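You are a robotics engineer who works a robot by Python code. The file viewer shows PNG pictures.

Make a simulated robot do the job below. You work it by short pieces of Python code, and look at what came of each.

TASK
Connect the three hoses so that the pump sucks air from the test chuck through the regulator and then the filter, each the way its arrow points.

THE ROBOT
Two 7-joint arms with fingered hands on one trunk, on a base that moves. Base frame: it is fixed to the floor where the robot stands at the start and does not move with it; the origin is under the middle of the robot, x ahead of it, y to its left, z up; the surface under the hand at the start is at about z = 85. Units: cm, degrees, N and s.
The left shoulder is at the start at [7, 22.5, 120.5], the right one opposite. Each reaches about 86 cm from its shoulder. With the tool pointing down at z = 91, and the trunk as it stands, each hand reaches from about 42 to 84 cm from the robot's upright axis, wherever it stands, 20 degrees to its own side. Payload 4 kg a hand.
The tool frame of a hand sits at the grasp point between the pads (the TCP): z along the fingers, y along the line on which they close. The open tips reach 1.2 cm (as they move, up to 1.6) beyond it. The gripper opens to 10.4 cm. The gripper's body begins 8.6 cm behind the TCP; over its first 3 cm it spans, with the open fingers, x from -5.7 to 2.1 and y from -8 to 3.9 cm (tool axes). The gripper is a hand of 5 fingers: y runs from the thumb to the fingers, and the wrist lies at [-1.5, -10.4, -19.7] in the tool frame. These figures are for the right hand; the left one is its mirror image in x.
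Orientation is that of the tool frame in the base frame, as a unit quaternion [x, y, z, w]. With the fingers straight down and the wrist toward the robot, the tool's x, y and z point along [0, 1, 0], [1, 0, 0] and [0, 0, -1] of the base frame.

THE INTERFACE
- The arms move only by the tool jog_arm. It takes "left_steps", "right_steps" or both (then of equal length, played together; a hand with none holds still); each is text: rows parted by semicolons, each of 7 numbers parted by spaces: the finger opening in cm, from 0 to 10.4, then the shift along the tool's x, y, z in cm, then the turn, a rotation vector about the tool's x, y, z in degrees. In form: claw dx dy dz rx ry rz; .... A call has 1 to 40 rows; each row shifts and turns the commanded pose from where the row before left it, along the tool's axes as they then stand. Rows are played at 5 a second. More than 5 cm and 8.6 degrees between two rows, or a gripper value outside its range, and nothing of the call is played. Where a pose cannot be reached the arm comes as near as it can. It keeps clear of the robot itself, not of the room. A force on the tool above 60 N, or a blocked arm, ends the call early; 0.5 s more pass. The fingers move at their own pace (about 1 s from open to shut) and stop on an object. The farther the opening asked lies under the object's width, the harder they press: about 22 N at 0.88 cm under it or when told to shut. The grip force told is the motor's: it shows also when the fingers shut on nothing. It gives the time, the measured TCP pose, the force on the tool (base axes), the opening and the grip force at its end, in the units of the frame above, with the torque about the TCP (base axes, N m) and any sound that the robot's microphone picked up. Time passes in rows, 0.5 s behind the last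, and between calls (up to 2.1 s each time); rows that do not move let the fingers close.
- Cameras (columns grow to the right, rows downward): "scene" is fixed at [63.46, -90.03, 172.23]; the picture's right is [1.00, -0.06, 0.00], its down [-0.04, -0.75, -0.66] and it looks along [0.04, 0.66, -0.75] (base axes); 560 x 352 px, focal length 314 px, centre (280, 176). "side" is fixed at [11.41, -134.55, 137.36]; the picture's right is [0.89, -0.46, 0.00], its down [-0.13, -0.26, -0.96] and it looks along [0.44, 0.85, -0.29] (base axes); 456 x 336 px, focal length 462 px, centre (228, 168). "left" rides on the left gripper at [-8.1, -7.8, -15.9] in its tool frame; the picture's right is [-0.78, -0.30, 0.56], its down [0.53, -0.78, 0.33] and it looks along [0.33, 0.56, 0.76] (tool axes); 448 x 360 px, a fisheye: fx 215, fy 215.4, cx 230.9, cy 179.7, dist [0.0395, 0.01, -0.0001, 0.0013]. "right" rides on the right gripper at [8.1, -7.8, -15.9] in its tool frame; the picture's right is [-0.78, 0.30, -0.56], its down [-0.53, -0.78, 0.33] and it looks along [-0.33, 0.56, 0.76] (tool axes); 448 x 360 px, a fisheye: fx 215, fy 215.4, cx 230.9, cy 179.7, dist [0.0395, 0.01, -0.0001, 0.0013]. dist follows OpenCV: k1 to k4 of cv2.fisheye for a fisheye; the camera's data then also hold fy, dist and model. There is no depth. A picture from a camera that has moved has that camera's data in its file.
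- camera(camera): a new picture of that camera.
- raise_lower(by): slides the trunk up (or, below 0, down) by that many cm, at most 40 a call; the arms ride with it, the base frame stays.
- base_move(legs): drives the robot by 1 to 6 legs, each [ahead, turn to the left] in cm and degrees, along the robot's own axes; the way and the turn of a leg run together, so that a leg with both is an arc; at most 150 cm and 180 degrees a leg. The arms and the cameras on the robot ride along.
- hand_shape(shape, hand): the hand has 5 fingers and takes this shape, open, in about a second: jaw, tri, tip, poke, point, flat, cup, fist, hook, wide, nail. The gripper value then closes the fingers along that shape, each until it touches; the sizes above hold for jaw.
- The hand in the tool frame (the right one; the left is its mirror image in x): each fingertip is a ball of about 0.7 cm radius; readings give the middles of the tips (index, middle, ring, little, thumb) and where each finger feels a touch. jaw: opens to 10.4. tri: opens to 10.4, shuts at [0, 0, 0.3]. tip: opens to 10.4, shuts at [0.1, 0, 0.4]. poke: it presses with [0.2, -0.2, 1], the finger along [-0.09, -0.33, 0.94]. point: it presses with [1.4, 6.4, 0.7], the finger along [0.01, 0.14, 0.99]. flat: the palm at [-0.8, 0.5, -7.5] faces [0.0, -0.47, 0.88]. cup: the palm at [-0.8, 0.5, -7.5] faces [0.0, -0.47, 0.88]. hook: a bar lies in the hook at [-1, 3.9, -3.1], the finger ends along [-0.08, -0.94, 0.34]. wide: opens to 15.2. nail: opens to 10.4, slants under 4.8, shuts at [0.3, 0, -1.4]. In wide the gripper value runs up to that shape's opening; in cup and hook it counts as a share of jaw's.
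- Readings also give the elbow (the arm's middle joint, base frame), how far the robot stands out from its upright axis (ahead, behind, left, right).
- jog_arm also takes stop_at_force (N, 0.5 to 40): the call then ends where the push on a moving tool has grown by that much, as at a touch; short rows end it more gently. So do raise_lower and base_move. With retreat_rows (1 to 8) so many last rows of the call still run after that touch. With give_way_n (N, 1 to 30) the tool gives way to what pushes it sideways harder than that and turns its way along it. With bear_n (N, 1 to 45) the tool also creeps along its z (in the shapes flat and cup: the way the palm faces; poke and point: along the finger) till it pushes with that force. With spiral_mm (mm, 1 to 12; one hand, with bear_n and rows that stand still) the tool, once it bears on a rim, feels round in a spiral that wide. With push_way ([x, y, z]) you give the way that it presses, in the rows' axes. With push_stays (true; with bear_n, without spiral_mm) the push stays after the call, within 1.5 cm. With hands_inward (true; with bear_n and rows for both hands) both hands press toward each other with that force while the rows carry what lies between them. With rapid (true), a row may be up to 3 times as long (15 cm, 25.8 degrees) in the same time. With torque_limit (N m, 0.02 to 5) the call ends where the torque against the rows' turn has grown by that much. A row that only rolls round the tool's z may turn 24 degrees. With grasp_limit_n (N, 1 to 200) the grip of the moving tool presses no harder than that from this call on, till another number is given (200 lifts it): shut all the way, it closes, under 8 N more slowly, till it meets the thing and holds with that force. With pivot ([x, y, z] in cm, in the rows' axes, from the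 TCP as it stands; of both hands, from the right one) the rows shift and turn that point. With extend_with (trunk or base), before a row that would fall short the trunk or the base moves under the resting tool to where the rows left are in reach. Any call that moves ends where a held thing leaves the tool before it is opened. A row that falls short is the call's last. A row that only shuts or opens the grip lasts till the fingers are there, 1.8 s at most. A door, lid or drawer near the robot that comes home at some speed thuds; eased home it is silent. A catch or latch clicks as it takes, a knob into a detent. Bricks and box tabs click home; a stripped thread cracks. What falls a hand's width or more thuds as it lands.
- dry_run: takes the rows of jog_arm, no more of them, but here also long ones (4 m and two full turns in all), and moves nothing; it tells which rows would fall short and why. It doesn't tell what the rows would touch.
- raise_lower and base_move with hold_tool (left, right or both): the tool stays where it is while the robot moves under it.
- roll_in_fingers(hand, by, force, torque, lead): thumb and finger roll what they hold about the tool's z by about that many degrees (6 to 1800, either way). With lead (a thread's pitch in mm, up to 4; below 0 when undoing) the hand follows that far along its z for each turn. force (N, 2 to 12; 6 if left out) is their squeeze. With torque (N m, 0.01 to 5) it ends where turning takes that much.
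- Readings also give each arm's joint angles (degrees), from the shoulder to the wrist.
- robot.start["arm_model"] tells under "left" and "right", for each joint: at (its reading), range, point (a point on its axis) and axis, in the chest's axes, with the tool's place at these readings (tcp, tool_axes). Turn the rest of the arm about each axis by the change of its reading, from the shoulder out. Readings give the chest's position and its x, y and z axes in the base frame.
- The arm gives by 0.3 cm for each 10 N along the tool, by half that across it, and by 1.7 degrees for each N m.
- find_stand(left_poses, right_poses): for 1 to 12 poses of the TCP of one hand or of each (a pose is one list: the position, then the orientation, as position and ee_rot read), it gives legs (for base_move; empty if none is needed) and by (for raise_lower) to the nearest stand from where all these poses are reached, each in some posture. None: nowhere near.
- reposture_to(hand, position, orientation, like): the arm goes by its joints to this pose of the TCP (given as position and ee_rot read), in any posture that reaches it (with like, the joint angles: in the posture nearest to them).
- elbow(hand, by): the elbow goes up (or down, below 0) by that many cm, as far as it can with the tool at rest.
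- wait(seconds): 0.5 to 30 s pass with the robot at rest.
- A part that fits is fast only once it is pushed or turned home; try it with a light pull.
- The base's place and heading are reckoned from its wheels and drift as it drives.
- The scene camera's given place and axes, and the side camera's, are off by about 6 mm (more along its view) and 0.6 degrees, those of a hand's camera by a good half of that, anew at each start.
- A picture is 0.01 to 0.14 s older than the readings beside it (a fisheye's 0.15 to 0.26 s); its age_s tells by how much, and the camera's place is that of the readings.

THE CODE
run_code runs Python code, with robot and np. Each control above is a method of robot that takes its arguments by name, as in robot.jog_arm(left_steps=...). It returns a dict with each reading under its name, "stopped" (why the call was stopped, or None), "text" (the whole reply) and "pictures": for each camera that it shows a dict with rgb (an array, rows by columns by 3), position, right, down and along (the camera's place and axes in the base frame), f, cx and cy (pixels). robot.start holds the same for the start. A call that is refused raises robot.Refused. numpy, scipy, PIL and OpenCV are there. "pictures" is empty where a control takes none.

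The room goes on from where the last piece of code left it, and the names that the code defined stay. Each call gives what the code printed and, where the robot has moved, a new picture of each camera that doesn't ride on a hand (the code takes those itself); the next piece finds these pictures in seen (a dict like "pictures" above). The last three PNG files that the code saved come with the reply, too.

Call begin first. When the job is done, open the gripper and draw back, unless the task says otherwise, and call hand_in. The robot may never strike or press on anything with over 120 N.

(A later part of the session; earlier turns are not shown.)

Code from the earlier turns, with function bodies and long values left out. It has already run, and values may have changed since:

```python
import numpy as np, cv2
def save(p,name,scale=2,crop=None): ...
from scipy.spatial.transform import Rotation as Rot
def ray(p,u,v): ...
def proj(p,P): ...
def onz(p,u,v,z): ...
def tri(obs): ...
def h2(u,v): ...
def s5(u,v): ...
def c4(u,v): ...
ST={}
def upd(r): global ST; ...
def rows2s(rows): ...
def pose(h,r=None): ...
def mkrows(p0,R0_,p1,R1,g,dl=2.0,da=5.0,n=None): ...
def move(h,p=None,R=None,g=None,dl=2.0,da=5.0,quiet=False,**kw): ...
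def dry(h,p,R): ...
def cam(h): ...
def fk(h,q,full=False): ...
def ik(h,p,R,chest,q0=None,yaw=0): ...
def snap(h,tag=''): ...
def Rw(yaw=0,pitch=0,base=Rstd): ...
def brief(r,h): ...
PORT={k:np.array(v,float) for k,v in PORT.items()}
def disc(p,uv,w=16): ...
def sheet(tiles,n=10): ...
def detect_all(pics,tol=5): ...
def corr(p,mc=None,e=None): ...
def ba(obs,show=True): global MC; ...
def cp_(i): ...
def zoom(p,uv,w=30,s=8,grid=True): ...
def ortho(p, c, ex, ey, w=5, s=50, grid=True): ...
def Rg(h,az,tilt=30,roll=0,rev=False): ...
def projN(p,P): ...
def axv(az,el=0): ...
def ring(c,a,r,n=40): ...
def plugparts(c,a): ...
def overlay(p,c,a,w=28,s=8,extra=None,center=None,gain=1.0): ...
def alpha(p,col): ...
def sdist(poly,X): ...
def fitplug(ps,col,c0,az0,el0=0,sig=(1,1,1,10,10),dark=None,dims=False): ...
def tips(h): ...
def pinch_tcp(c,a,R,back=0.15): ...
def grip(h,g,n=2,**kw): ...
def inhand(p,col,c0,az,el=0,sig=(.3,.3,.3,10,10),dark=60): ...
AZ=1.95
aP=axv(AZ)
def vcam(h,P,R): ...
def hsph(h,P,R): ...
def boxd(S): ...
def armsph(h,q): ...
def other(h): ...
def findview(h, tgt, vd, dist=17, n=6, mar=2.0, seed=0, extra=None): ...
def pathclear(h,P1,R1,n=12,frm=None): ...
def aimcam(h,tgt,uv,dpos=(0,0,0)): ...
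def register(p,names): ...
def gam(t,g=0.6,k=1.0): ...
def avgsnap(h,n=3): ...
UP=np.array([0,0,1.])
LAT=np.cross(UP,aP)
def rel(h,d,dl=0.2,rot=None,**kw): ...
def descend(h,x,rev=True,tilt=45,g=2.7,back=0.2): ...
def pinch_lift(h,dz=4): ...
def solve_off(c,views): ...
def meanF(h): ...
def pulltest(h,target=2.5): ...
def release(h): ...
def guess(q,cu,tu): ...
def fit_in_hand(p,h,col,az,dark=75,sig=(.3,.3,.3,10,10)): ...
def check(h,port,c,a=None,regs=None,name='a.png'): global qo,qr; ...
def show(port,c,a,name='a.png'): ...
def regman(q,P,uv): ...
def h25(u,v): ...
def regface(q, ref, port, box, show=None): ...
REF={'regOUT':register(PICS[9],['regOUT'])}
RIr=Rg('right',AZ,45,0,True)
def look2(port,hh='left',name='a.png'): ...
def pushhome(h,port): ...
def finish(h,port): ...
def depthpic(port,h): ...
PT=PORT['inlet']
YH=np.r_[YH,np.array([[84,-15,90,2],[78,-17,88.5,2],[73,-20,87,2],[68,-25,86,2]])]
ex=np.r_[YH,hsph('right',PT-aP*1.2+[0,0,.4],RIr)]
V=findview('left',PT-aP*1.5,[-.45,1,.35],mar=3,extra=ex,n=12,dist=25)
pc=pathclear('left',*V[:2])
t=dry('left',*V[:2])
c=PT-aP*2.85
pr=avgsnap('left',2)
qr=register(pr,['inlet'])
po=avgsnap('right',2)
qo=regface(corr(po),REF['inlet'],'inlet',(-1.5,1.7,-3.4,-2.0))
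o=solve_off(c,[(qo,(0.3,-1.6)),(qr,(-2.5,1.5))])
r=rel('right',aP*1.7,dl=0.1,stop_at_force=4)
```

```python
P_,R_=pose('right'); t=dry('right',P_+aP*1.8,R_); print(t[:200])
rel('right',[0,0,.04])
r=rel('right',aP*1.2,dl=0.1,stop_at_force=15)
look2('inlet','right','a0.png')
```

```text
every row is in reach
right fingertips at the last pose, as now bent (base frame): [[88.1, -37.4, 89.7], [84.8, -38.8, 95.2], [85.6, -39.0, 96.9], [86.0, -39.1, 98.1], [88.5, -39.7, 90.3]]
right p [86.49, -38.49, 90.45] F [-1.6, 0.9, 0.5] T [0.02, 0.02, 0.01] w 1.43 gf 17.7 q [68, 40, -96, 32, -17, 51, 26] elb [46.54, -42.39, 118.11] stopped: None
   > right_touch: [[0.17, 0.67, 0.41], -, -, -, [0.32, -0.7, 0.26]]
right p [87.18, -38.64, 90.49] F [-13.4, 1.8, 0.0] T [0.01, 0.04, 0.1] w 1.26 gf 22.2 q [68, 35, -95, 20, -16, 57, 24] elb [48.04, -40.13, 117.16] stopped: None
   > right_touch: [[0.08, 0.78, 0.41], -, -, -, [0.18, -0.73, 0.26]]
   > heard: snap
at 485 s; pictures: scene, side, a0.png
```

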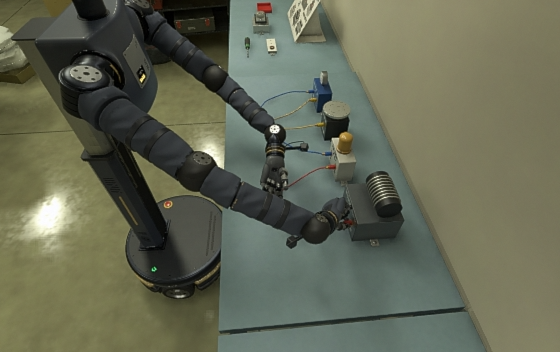

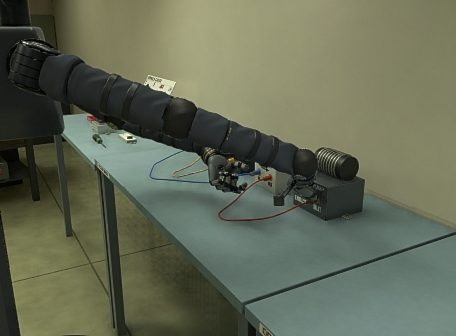

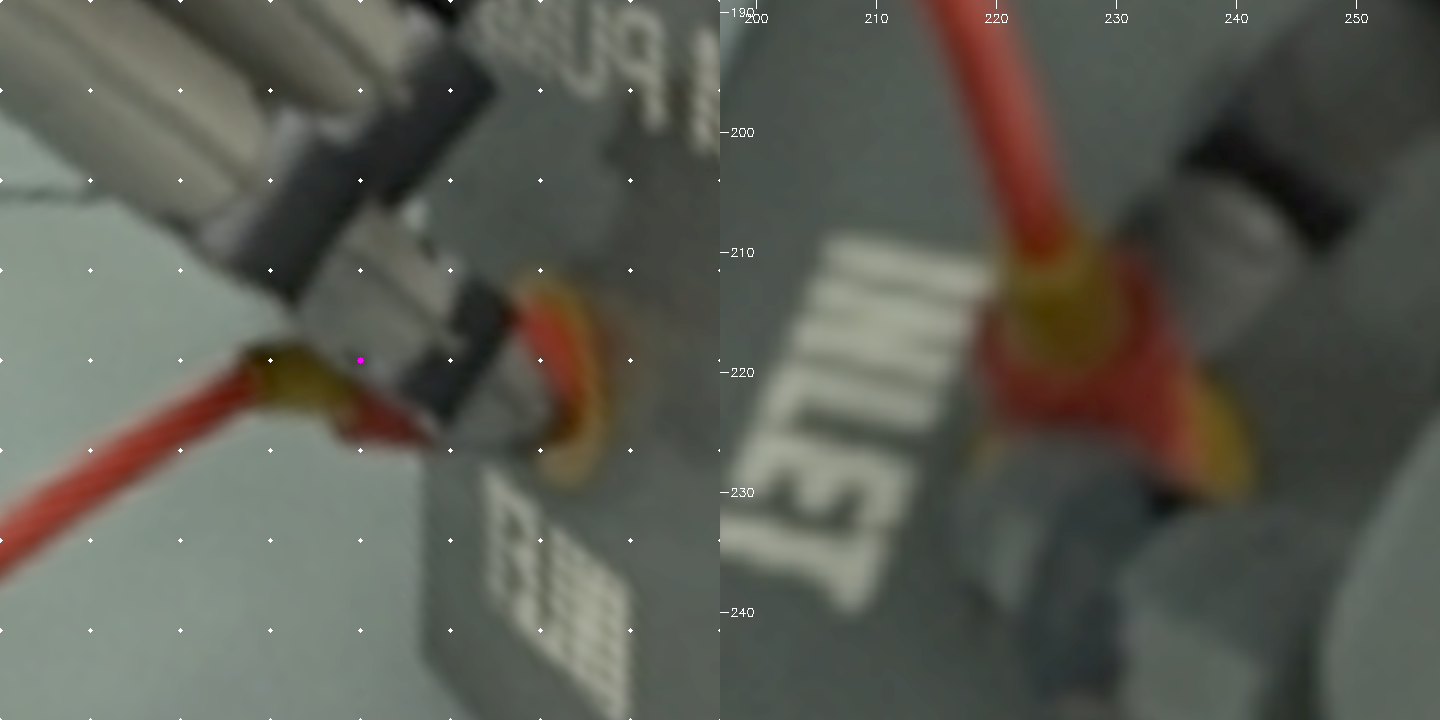

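```python
D=[depthpic('inlet','right')]
rel('right',[0,0,-0.08]-aP*0.3,dl=0.1)
F=pulltest('right',target=2.0); brief(ST,'right')
D.append(depthpic('inlet','right'))
if F>1.8 and ST['right_gripper_width']>1.0:
    rel('right',aP*0.6,dl=0.1); print(meanF('right'))
    release('right'); D.append(depthpic('inlet','right'))
save(np.hstack(D),'a0.png',1)
```

```text
face shift right,up -0.2 -0.1 corr 0.92
right p [87.25, -38.46, 90.55] F [-9.1, 2.1, 1.7] T [0.04, 0.06, 0.04] w 1.24 gf 22.1 q [68, 36, -95, 23, -16, 56, 25] elb [47.8, -40.45, 117.26] stopped: None
   > right_touch: [[0.08, 0.63, 0.39], -, -, -, [0.13, -0.71, 0.31]]
pull log [np.float64(-8.9), (0.5, np.float64(0.3)), (0.12, np.float64(1.9)), (0.08, np.float64(3.8))]
right p [86.9, -38.74, 90.38] F [3.79, -0.22, 1.33] T [-0.03, -0.04, -0.01] w 1.01 gf 18.8 q [68, 39, -95, 29, -17, 53, 25] elb [46.53, -41.48, 117.67] stopped: None
   > right_touch: [[0.23, 0.81, 0.37], -, -, -, [0.04, -0.67, 0.33]]
face shift right,up 0.15 -0.1 corr 0.92
right p [87.06, -38.42, 90.52] F [-5.9, -0.3, 2.9] T [0.0, 0.02, -0.02] w 1.12 gf 21.8 q [68, 37, -95, 25, -17, 55, 25] elb [47.58, -40.93, 117.48] stopped: None
   > right_touch: [[0.35, 0.74, 0.38], -, -, -, [0.23, -0.7, 0.31]]
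[-5.32 -0.35  3.23]
right p [87.24, -38.62, 90.47] F [-1.24, 0.14, 0.76] T [0.03, -0.01, 0.01] w 3.44 gf 0.1 q [68, 37, -95, 25, -17, 55, 25] elb [47.42, -40.89, 117.66] stopped: None
right p [84.39, -38.67, 93.87] F [0.8, -0.2, 0.2] T [0.0, -0.01, 0.0] w 3.44 gf 0.0 q [73, 50, -98, 49, -20, 45, 32] elb [43.46, -46.74, 121.12] stopped: None
face shift right,up 0.025 -0.075 corr 0.93
at 498 s; pictures: scene, side, a0.png
```

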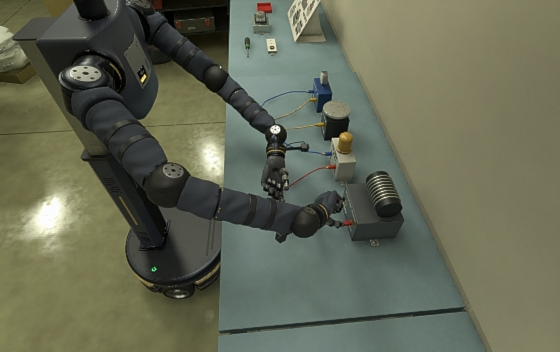

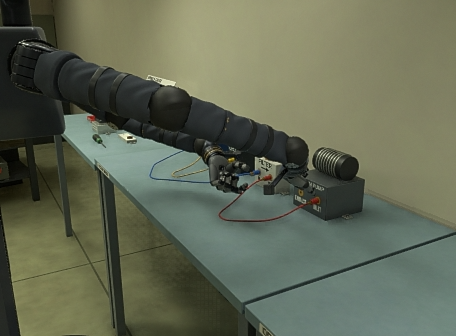

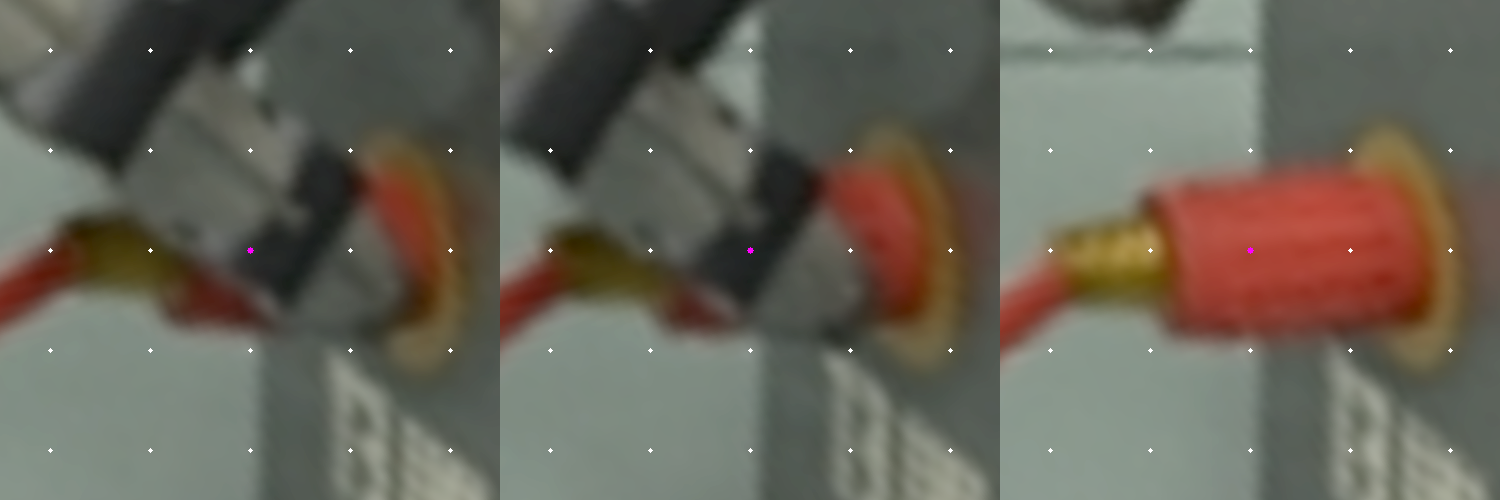

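```python
Pl,Rl=pose('left')
move('left',Pl+[-1,30,9],dl=2,quiet=True)
move('right',[78,-42,99],Rg('right',-45,30,0,True),quiet=True)
move('right',[76,-42,100],Rw(0,0),quiet=True)
TOP={}
def topview(h,P,names):
    R=Rg(h,AZ,30); t=dry(h,P,R); pc=pathclear(h,P,R); print(t[:30],pc[0].min(),pc[1])
    if not t.startswith('every') or pc[0].min()<1.5 or pc[1]<3: return
    move(h,P,R,dl=1.5,quiet=True); p=avgsnap(h,3)
    for n in names: TOP[n]=corr(p)
topview('right',[84,-43,96],['inlet'])
topview('right',[83.5,-19,96],['filOUT','filIN'])
move('right',[72,-34,106],Rw(-20,0),quiet=True)
move('left',[70,14,104],Rw(0,0),quiet=True)
topview('left',[82.5,14,96],['chuck'])
topview('left',[82,35,96],['regIN','regOUT'])
T=[]
for n in ['chuck','regIN','regOUT','filIN','filOUT','inlet']:
    if n in TOP:
        t=gam(ortho(TOP[n],PORT[n]-1.5*aP,aP,LAT,2.5,100),.7,1.2); cv2.putText(t,n+' cam dx %.1f'%((TOP[n]['position']-PORT[n])@aP),(5,20),0,.6,(255,255,255)); T.append(t)
save(sheet(T,3),'a.png',1)
```

```text
right hand would fall short: r 3.1 23.6
right hand would fall short: r 2.9 1.4
every row is in reach
left fin 2.6 26.7
every row is in reach
left fin 2.5 26.6
at 522 s; pictures: scene, side, a.png
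```

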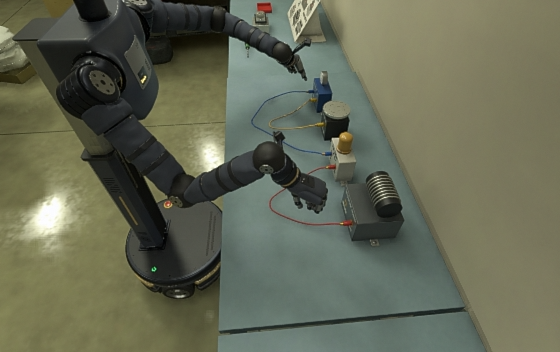

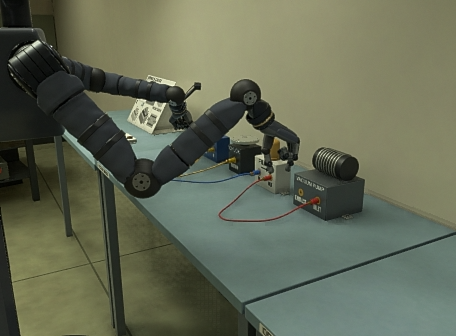

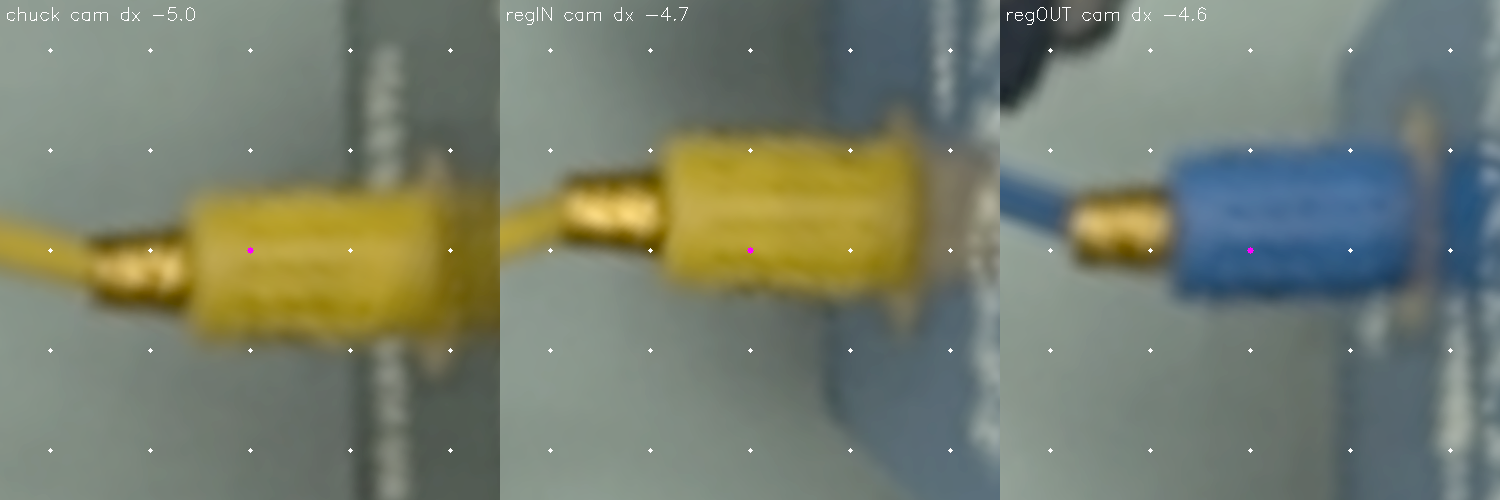

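```python
brief(ST,'right'); brief(ST,'left')
print(dry('right',[84,-43,96],Rg('right',AZ,30))[:600])
print(dry('right',[83.5,-19,96],Rg('right',AZ,30))[:600])
```

```text
right p [74.78, -39.73, 101.69] F [0.9, -0.5, -0.1] T [-0.04, -0.01, -0.05] w 3.44 gf 0.0 q [33, 19, 14, 94, -164, 94, 172] elb [40.6, -33.59, 102.66] stopped: None
left p [82.1, 35.14, 95.81] F [-0.8, -0.1, 0.0] T [0.01, 0.0, -0.01] w 2.9 gf 0.1 q [67, 40, -81, 80, 29, -89, 146] elb [46.47, 42.42, 117.63] stopped: None
right hand would fall short: row 1, 2, 3, 4, 5, 6, 7, 8, 9, 10, 11, 12, 13 (row 1: joint 5, 7 at its end (1 is at the shoulder); short by 0.8 cm and 6.0 degrees; another posture of the arm reaches the last pose; with extend_with the robot looks for a place from which the rows are in reach)
right fingertips at the last pose, as now bent (base frame): [[84.3, -45.5, 95.7], [80.9, -42.9, 99.7], [79.0, -42.7, 99.7], [77.8, -42.6, 99.6], [84.0, -40.8, 95.9]]
right hand would fall short: row 1, 2, 3, 4, 5, 6, 7, 8, 9, 10, 11, 12, 13 (row 1: joint 5, 7 at its end (1 is at the shoulder); short by 1.7 cm and 7.0 degrees; another posture of the arm reaches the last pose; with extend_with the robot looks for a place from which the rows are in reach)
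right fingertips at the last pose, as now bent (base frame): [[83.9, -21.5, 95.7], [80.5, -18.9, 99.6], [78.6, -18.7, 99.6], [77.4, -18.6, 99.6], [83.6, -16.8, 95.8]]
at 522 s; pictures: scene, side
```

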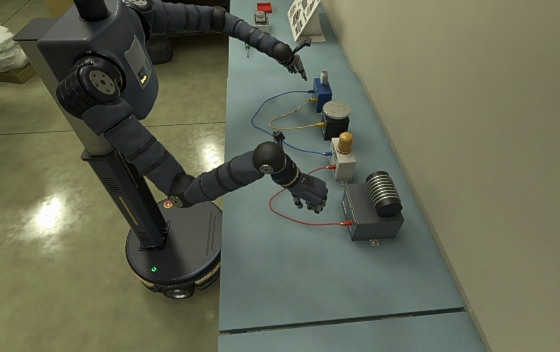

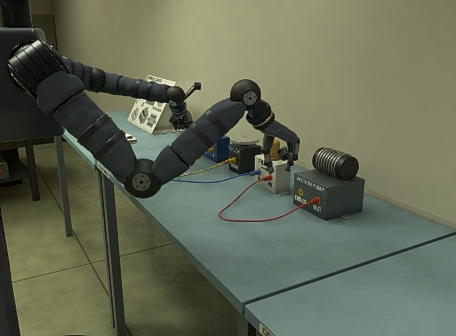

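```python
rel('left',[-8,0,5],dl=1.5)
r=upd(robot.raise_lower(by=14)); brief(r,'right'); print(r['chest position'])
qv=Rot.from_matrix(Rw(0,0)).as_quat().tolist()
try:
    r=upd(robot.reposture_to(hand='right',position=[64,-32,118],orientation=qv,like=[65,55,-60,110,50,-80,55])); brief(r,'right')
except robot.Refused as e: print('refused',e)
```

```text
left p [73.84, 35.12, 100.99] F [0.2, 0.2, 0.1] T [0.01, 0.0, -0.01] w 2.9 gf 0.0 q [68, 52, -79, 104, 32, -102, 150] elb [42.35, 47.23, 119.89] stopped: None
right p [74.99, -39.84, 115.55] F [0.2, -1.3, 0.7] T [0.01, -0.01, 0.03] w 3.44 gf 0.1 q [33, 19, 14, 95, -164, 95, 172] elb [40.84, -33.38, 116.43] stopped: None
[14.9, -0.07, 141.17]
right p [64.01, -32.08, 117.98] F [-0.5, -0.1, 0.2] T [-0.01, 0.01, 0.0] w 3.44 gf 0.1 q [53, 76, -56, 124, 54, -67, 50] elb [30.37, -54.2, 136.6] stopped: None
at 532 s; pictures: scene, side
```

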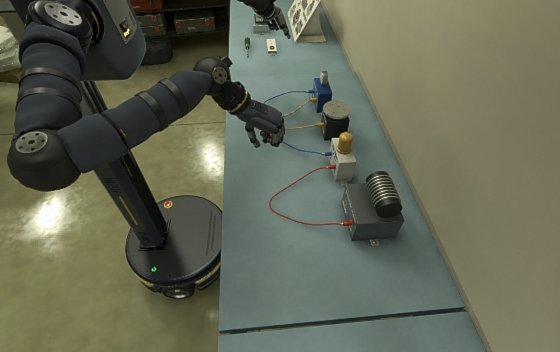

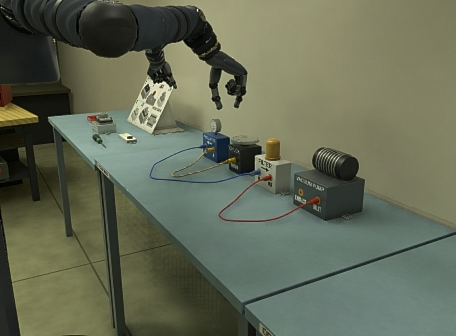

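```python
r=upd(robot.raise_lower(by=-12)); print(r['chest position'],r['stopped'])
move('right',[76,-40,102],Rg('right',40,25),quiet=True)
topview('right',[84,-43,96],['inlet'])
topview('right',[83.5,-19,96],['filOUT','filIN'])
T=[]
for n in ['chuck','regIN','regOUT','filIN','filOUT','inlet']:
    if n in TOP:
        t=gam(ortho(TOP[n],PORT[n]-1.5*aP,aP,LAT,2.5,100),.7,1.2); cv2.putText(t,n+' cam dx %.1f'%((TOP[n]['position']-PORT[n])@aP),(5,20),0,.6,(255,255,255)); T.append(t)
save(sheet(T,3),'a.png',1)
```

```text
[15.0, 0.04, 129.53] None
every row is in reach
right fi 3.1 47.5
every row is in reach
right fi 2.9 24.2
at 543 s; pictures: scene, side, a.png
```

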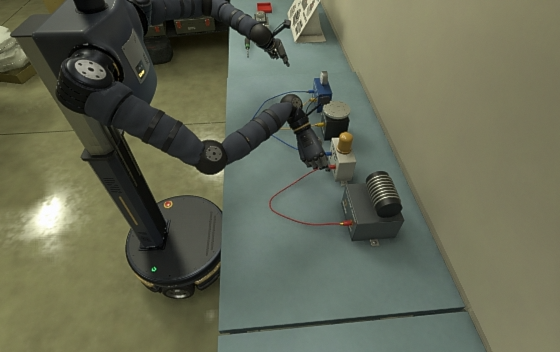

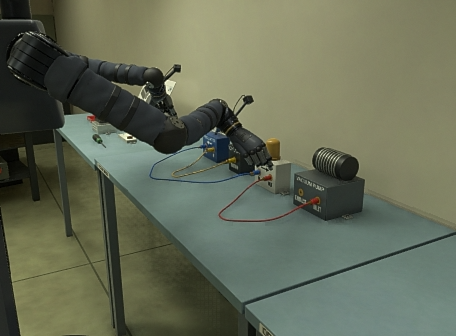

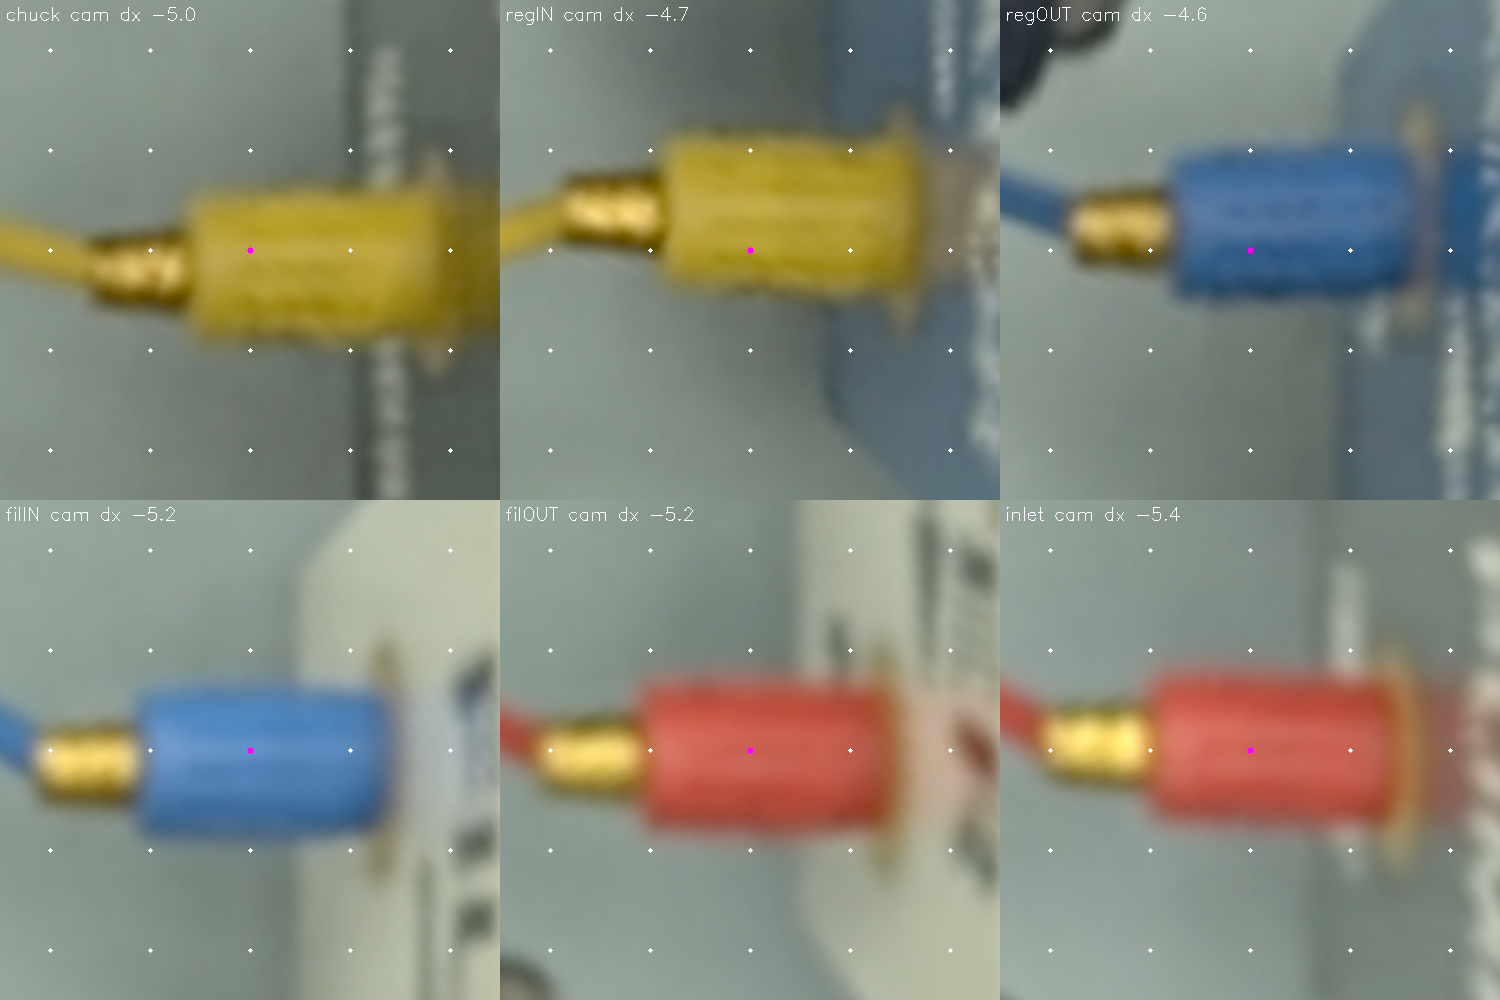

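```python
rel('right',[-6,0,8],dl=1.5)
move('right',[62,-26,112],Rw(0,5),g=10.4)
move('left',[62,26,112],Rw(0,5),g=10.4)
r=upd(robot.wait(seconds=5)); brief(r,'left'); brief(r,'right')
a=cam('left'); b=cam('right'); save(a,'l.png',2); save(b,'r.png',2)
save(cam('side'),'s.png',5,(130,100,380,250))
```

```text
right p [77.51, -19.16, 103.72] F [0.4, -1.1, 0.5] T [-0.02, -0.01, 0.01] w 3.44 gf 0.0 q [62, 25, -68, 93, 19, -115, 144] elb [49.28, -35.06, 115.7] stopped: None
right p [61.95, -25.89, 112.17] F [0.0, 0.2, 0.6] T [0.03, -0.02, -0.02] w 9.7 gf 0.1 q [72, 72, -67, 135, 53, -78, 63] elb [33.07, -53.43, 126.37] stopped: None
   err [-0.05  0.11  0.17] [-0.08 -0.11 -0.08]
left p [61.98, 25.93, 111.82] F [0.5, 0.1, -0.4] T [-0.04, 0.02, -0.02] w 9.84 gf 0.0 q [84, 73, -81, 135, 54, -74, 66] elb [33.47, 53.7, 128.43] stopped: None
   err [-0.02 -0.07 -0.18] [ 0.   -0.03  0.  ]
left p [62.02, 25.94, 111.81] F [0.0, -0.05, -0.03] T [-0.04, -0.04, -0.05] w 9.84 gf 0.1 q [84, 73, -81, 135, 54, -74, 66] elb [33.47, 53.7, 128.43] stopped: None
right p [62.0, -25.89, 112.12] F [-0.05, 0.02, -0.08] T [0.0, -0.03, -0.03] w 9.7 gf 0.1 q [74, 72, -69, 135, 53, -77, 63] elb [33.59, -53.41, 126.84] stopped: None
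at 560 s; pictures: scene, side, l.png, r.png, s.png
```

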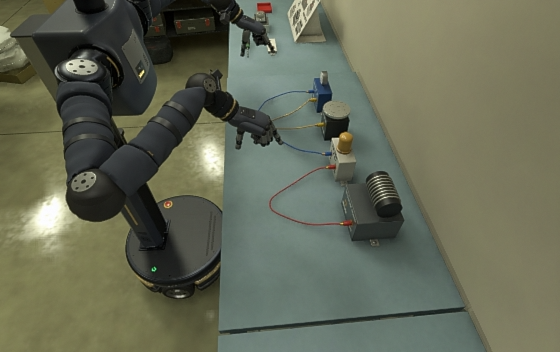

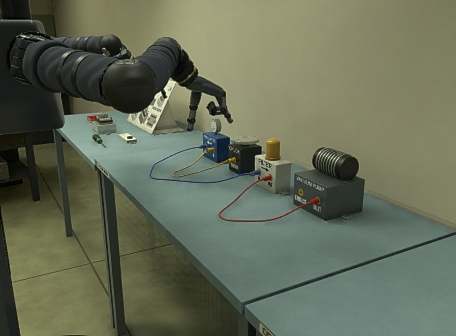

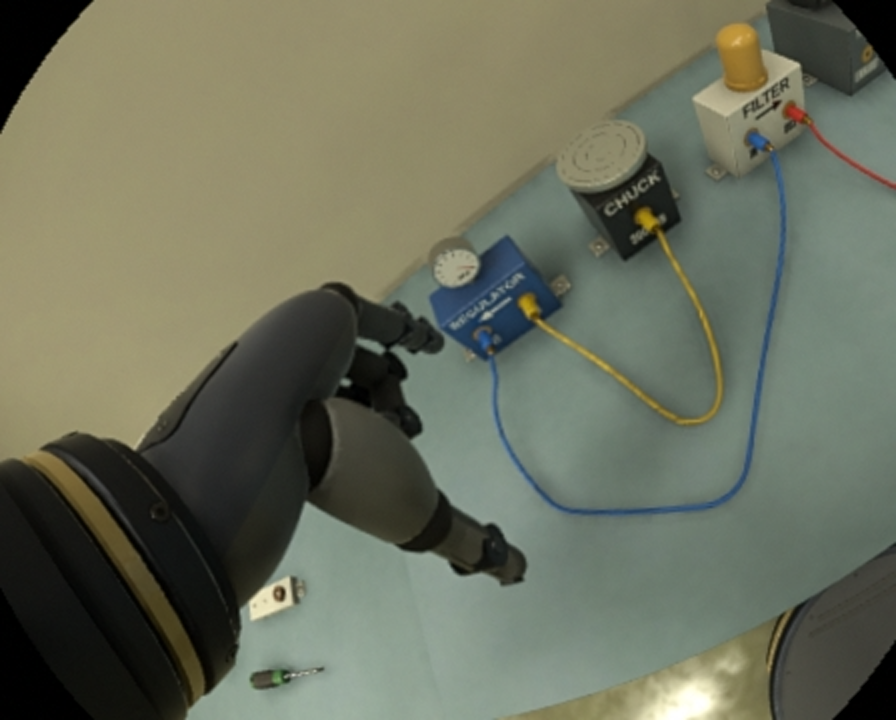

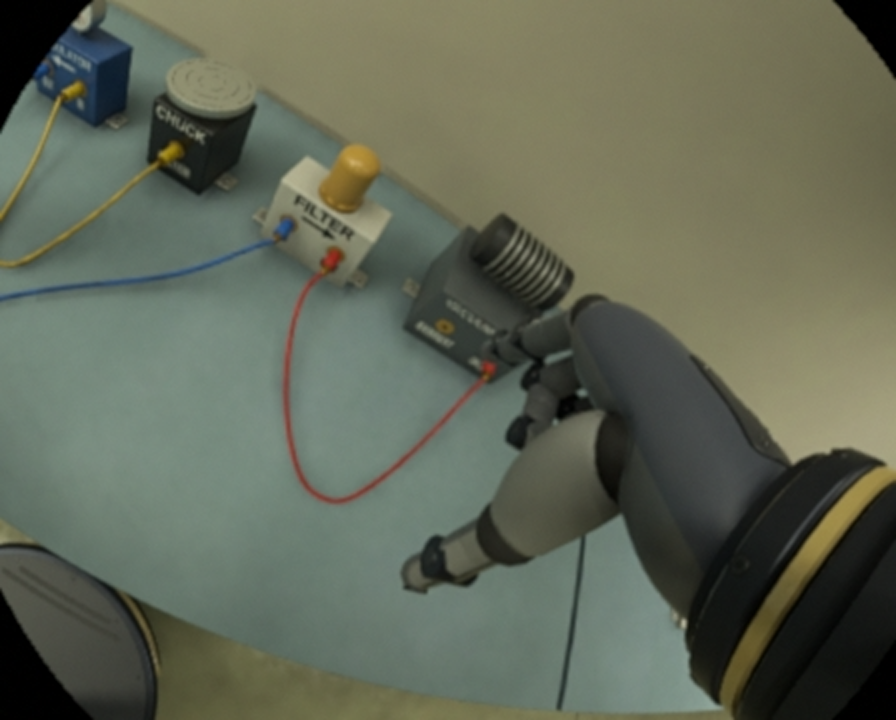

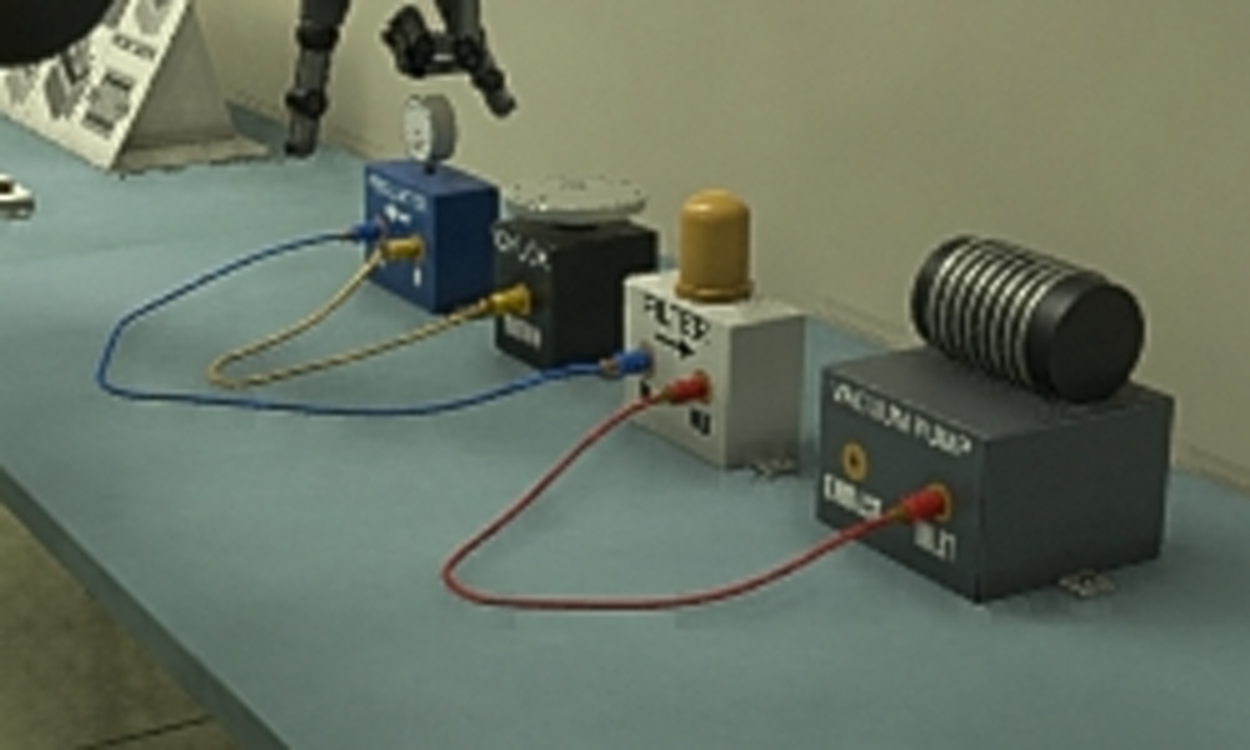

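Request:
hand_in()

```text
Handed in.
```

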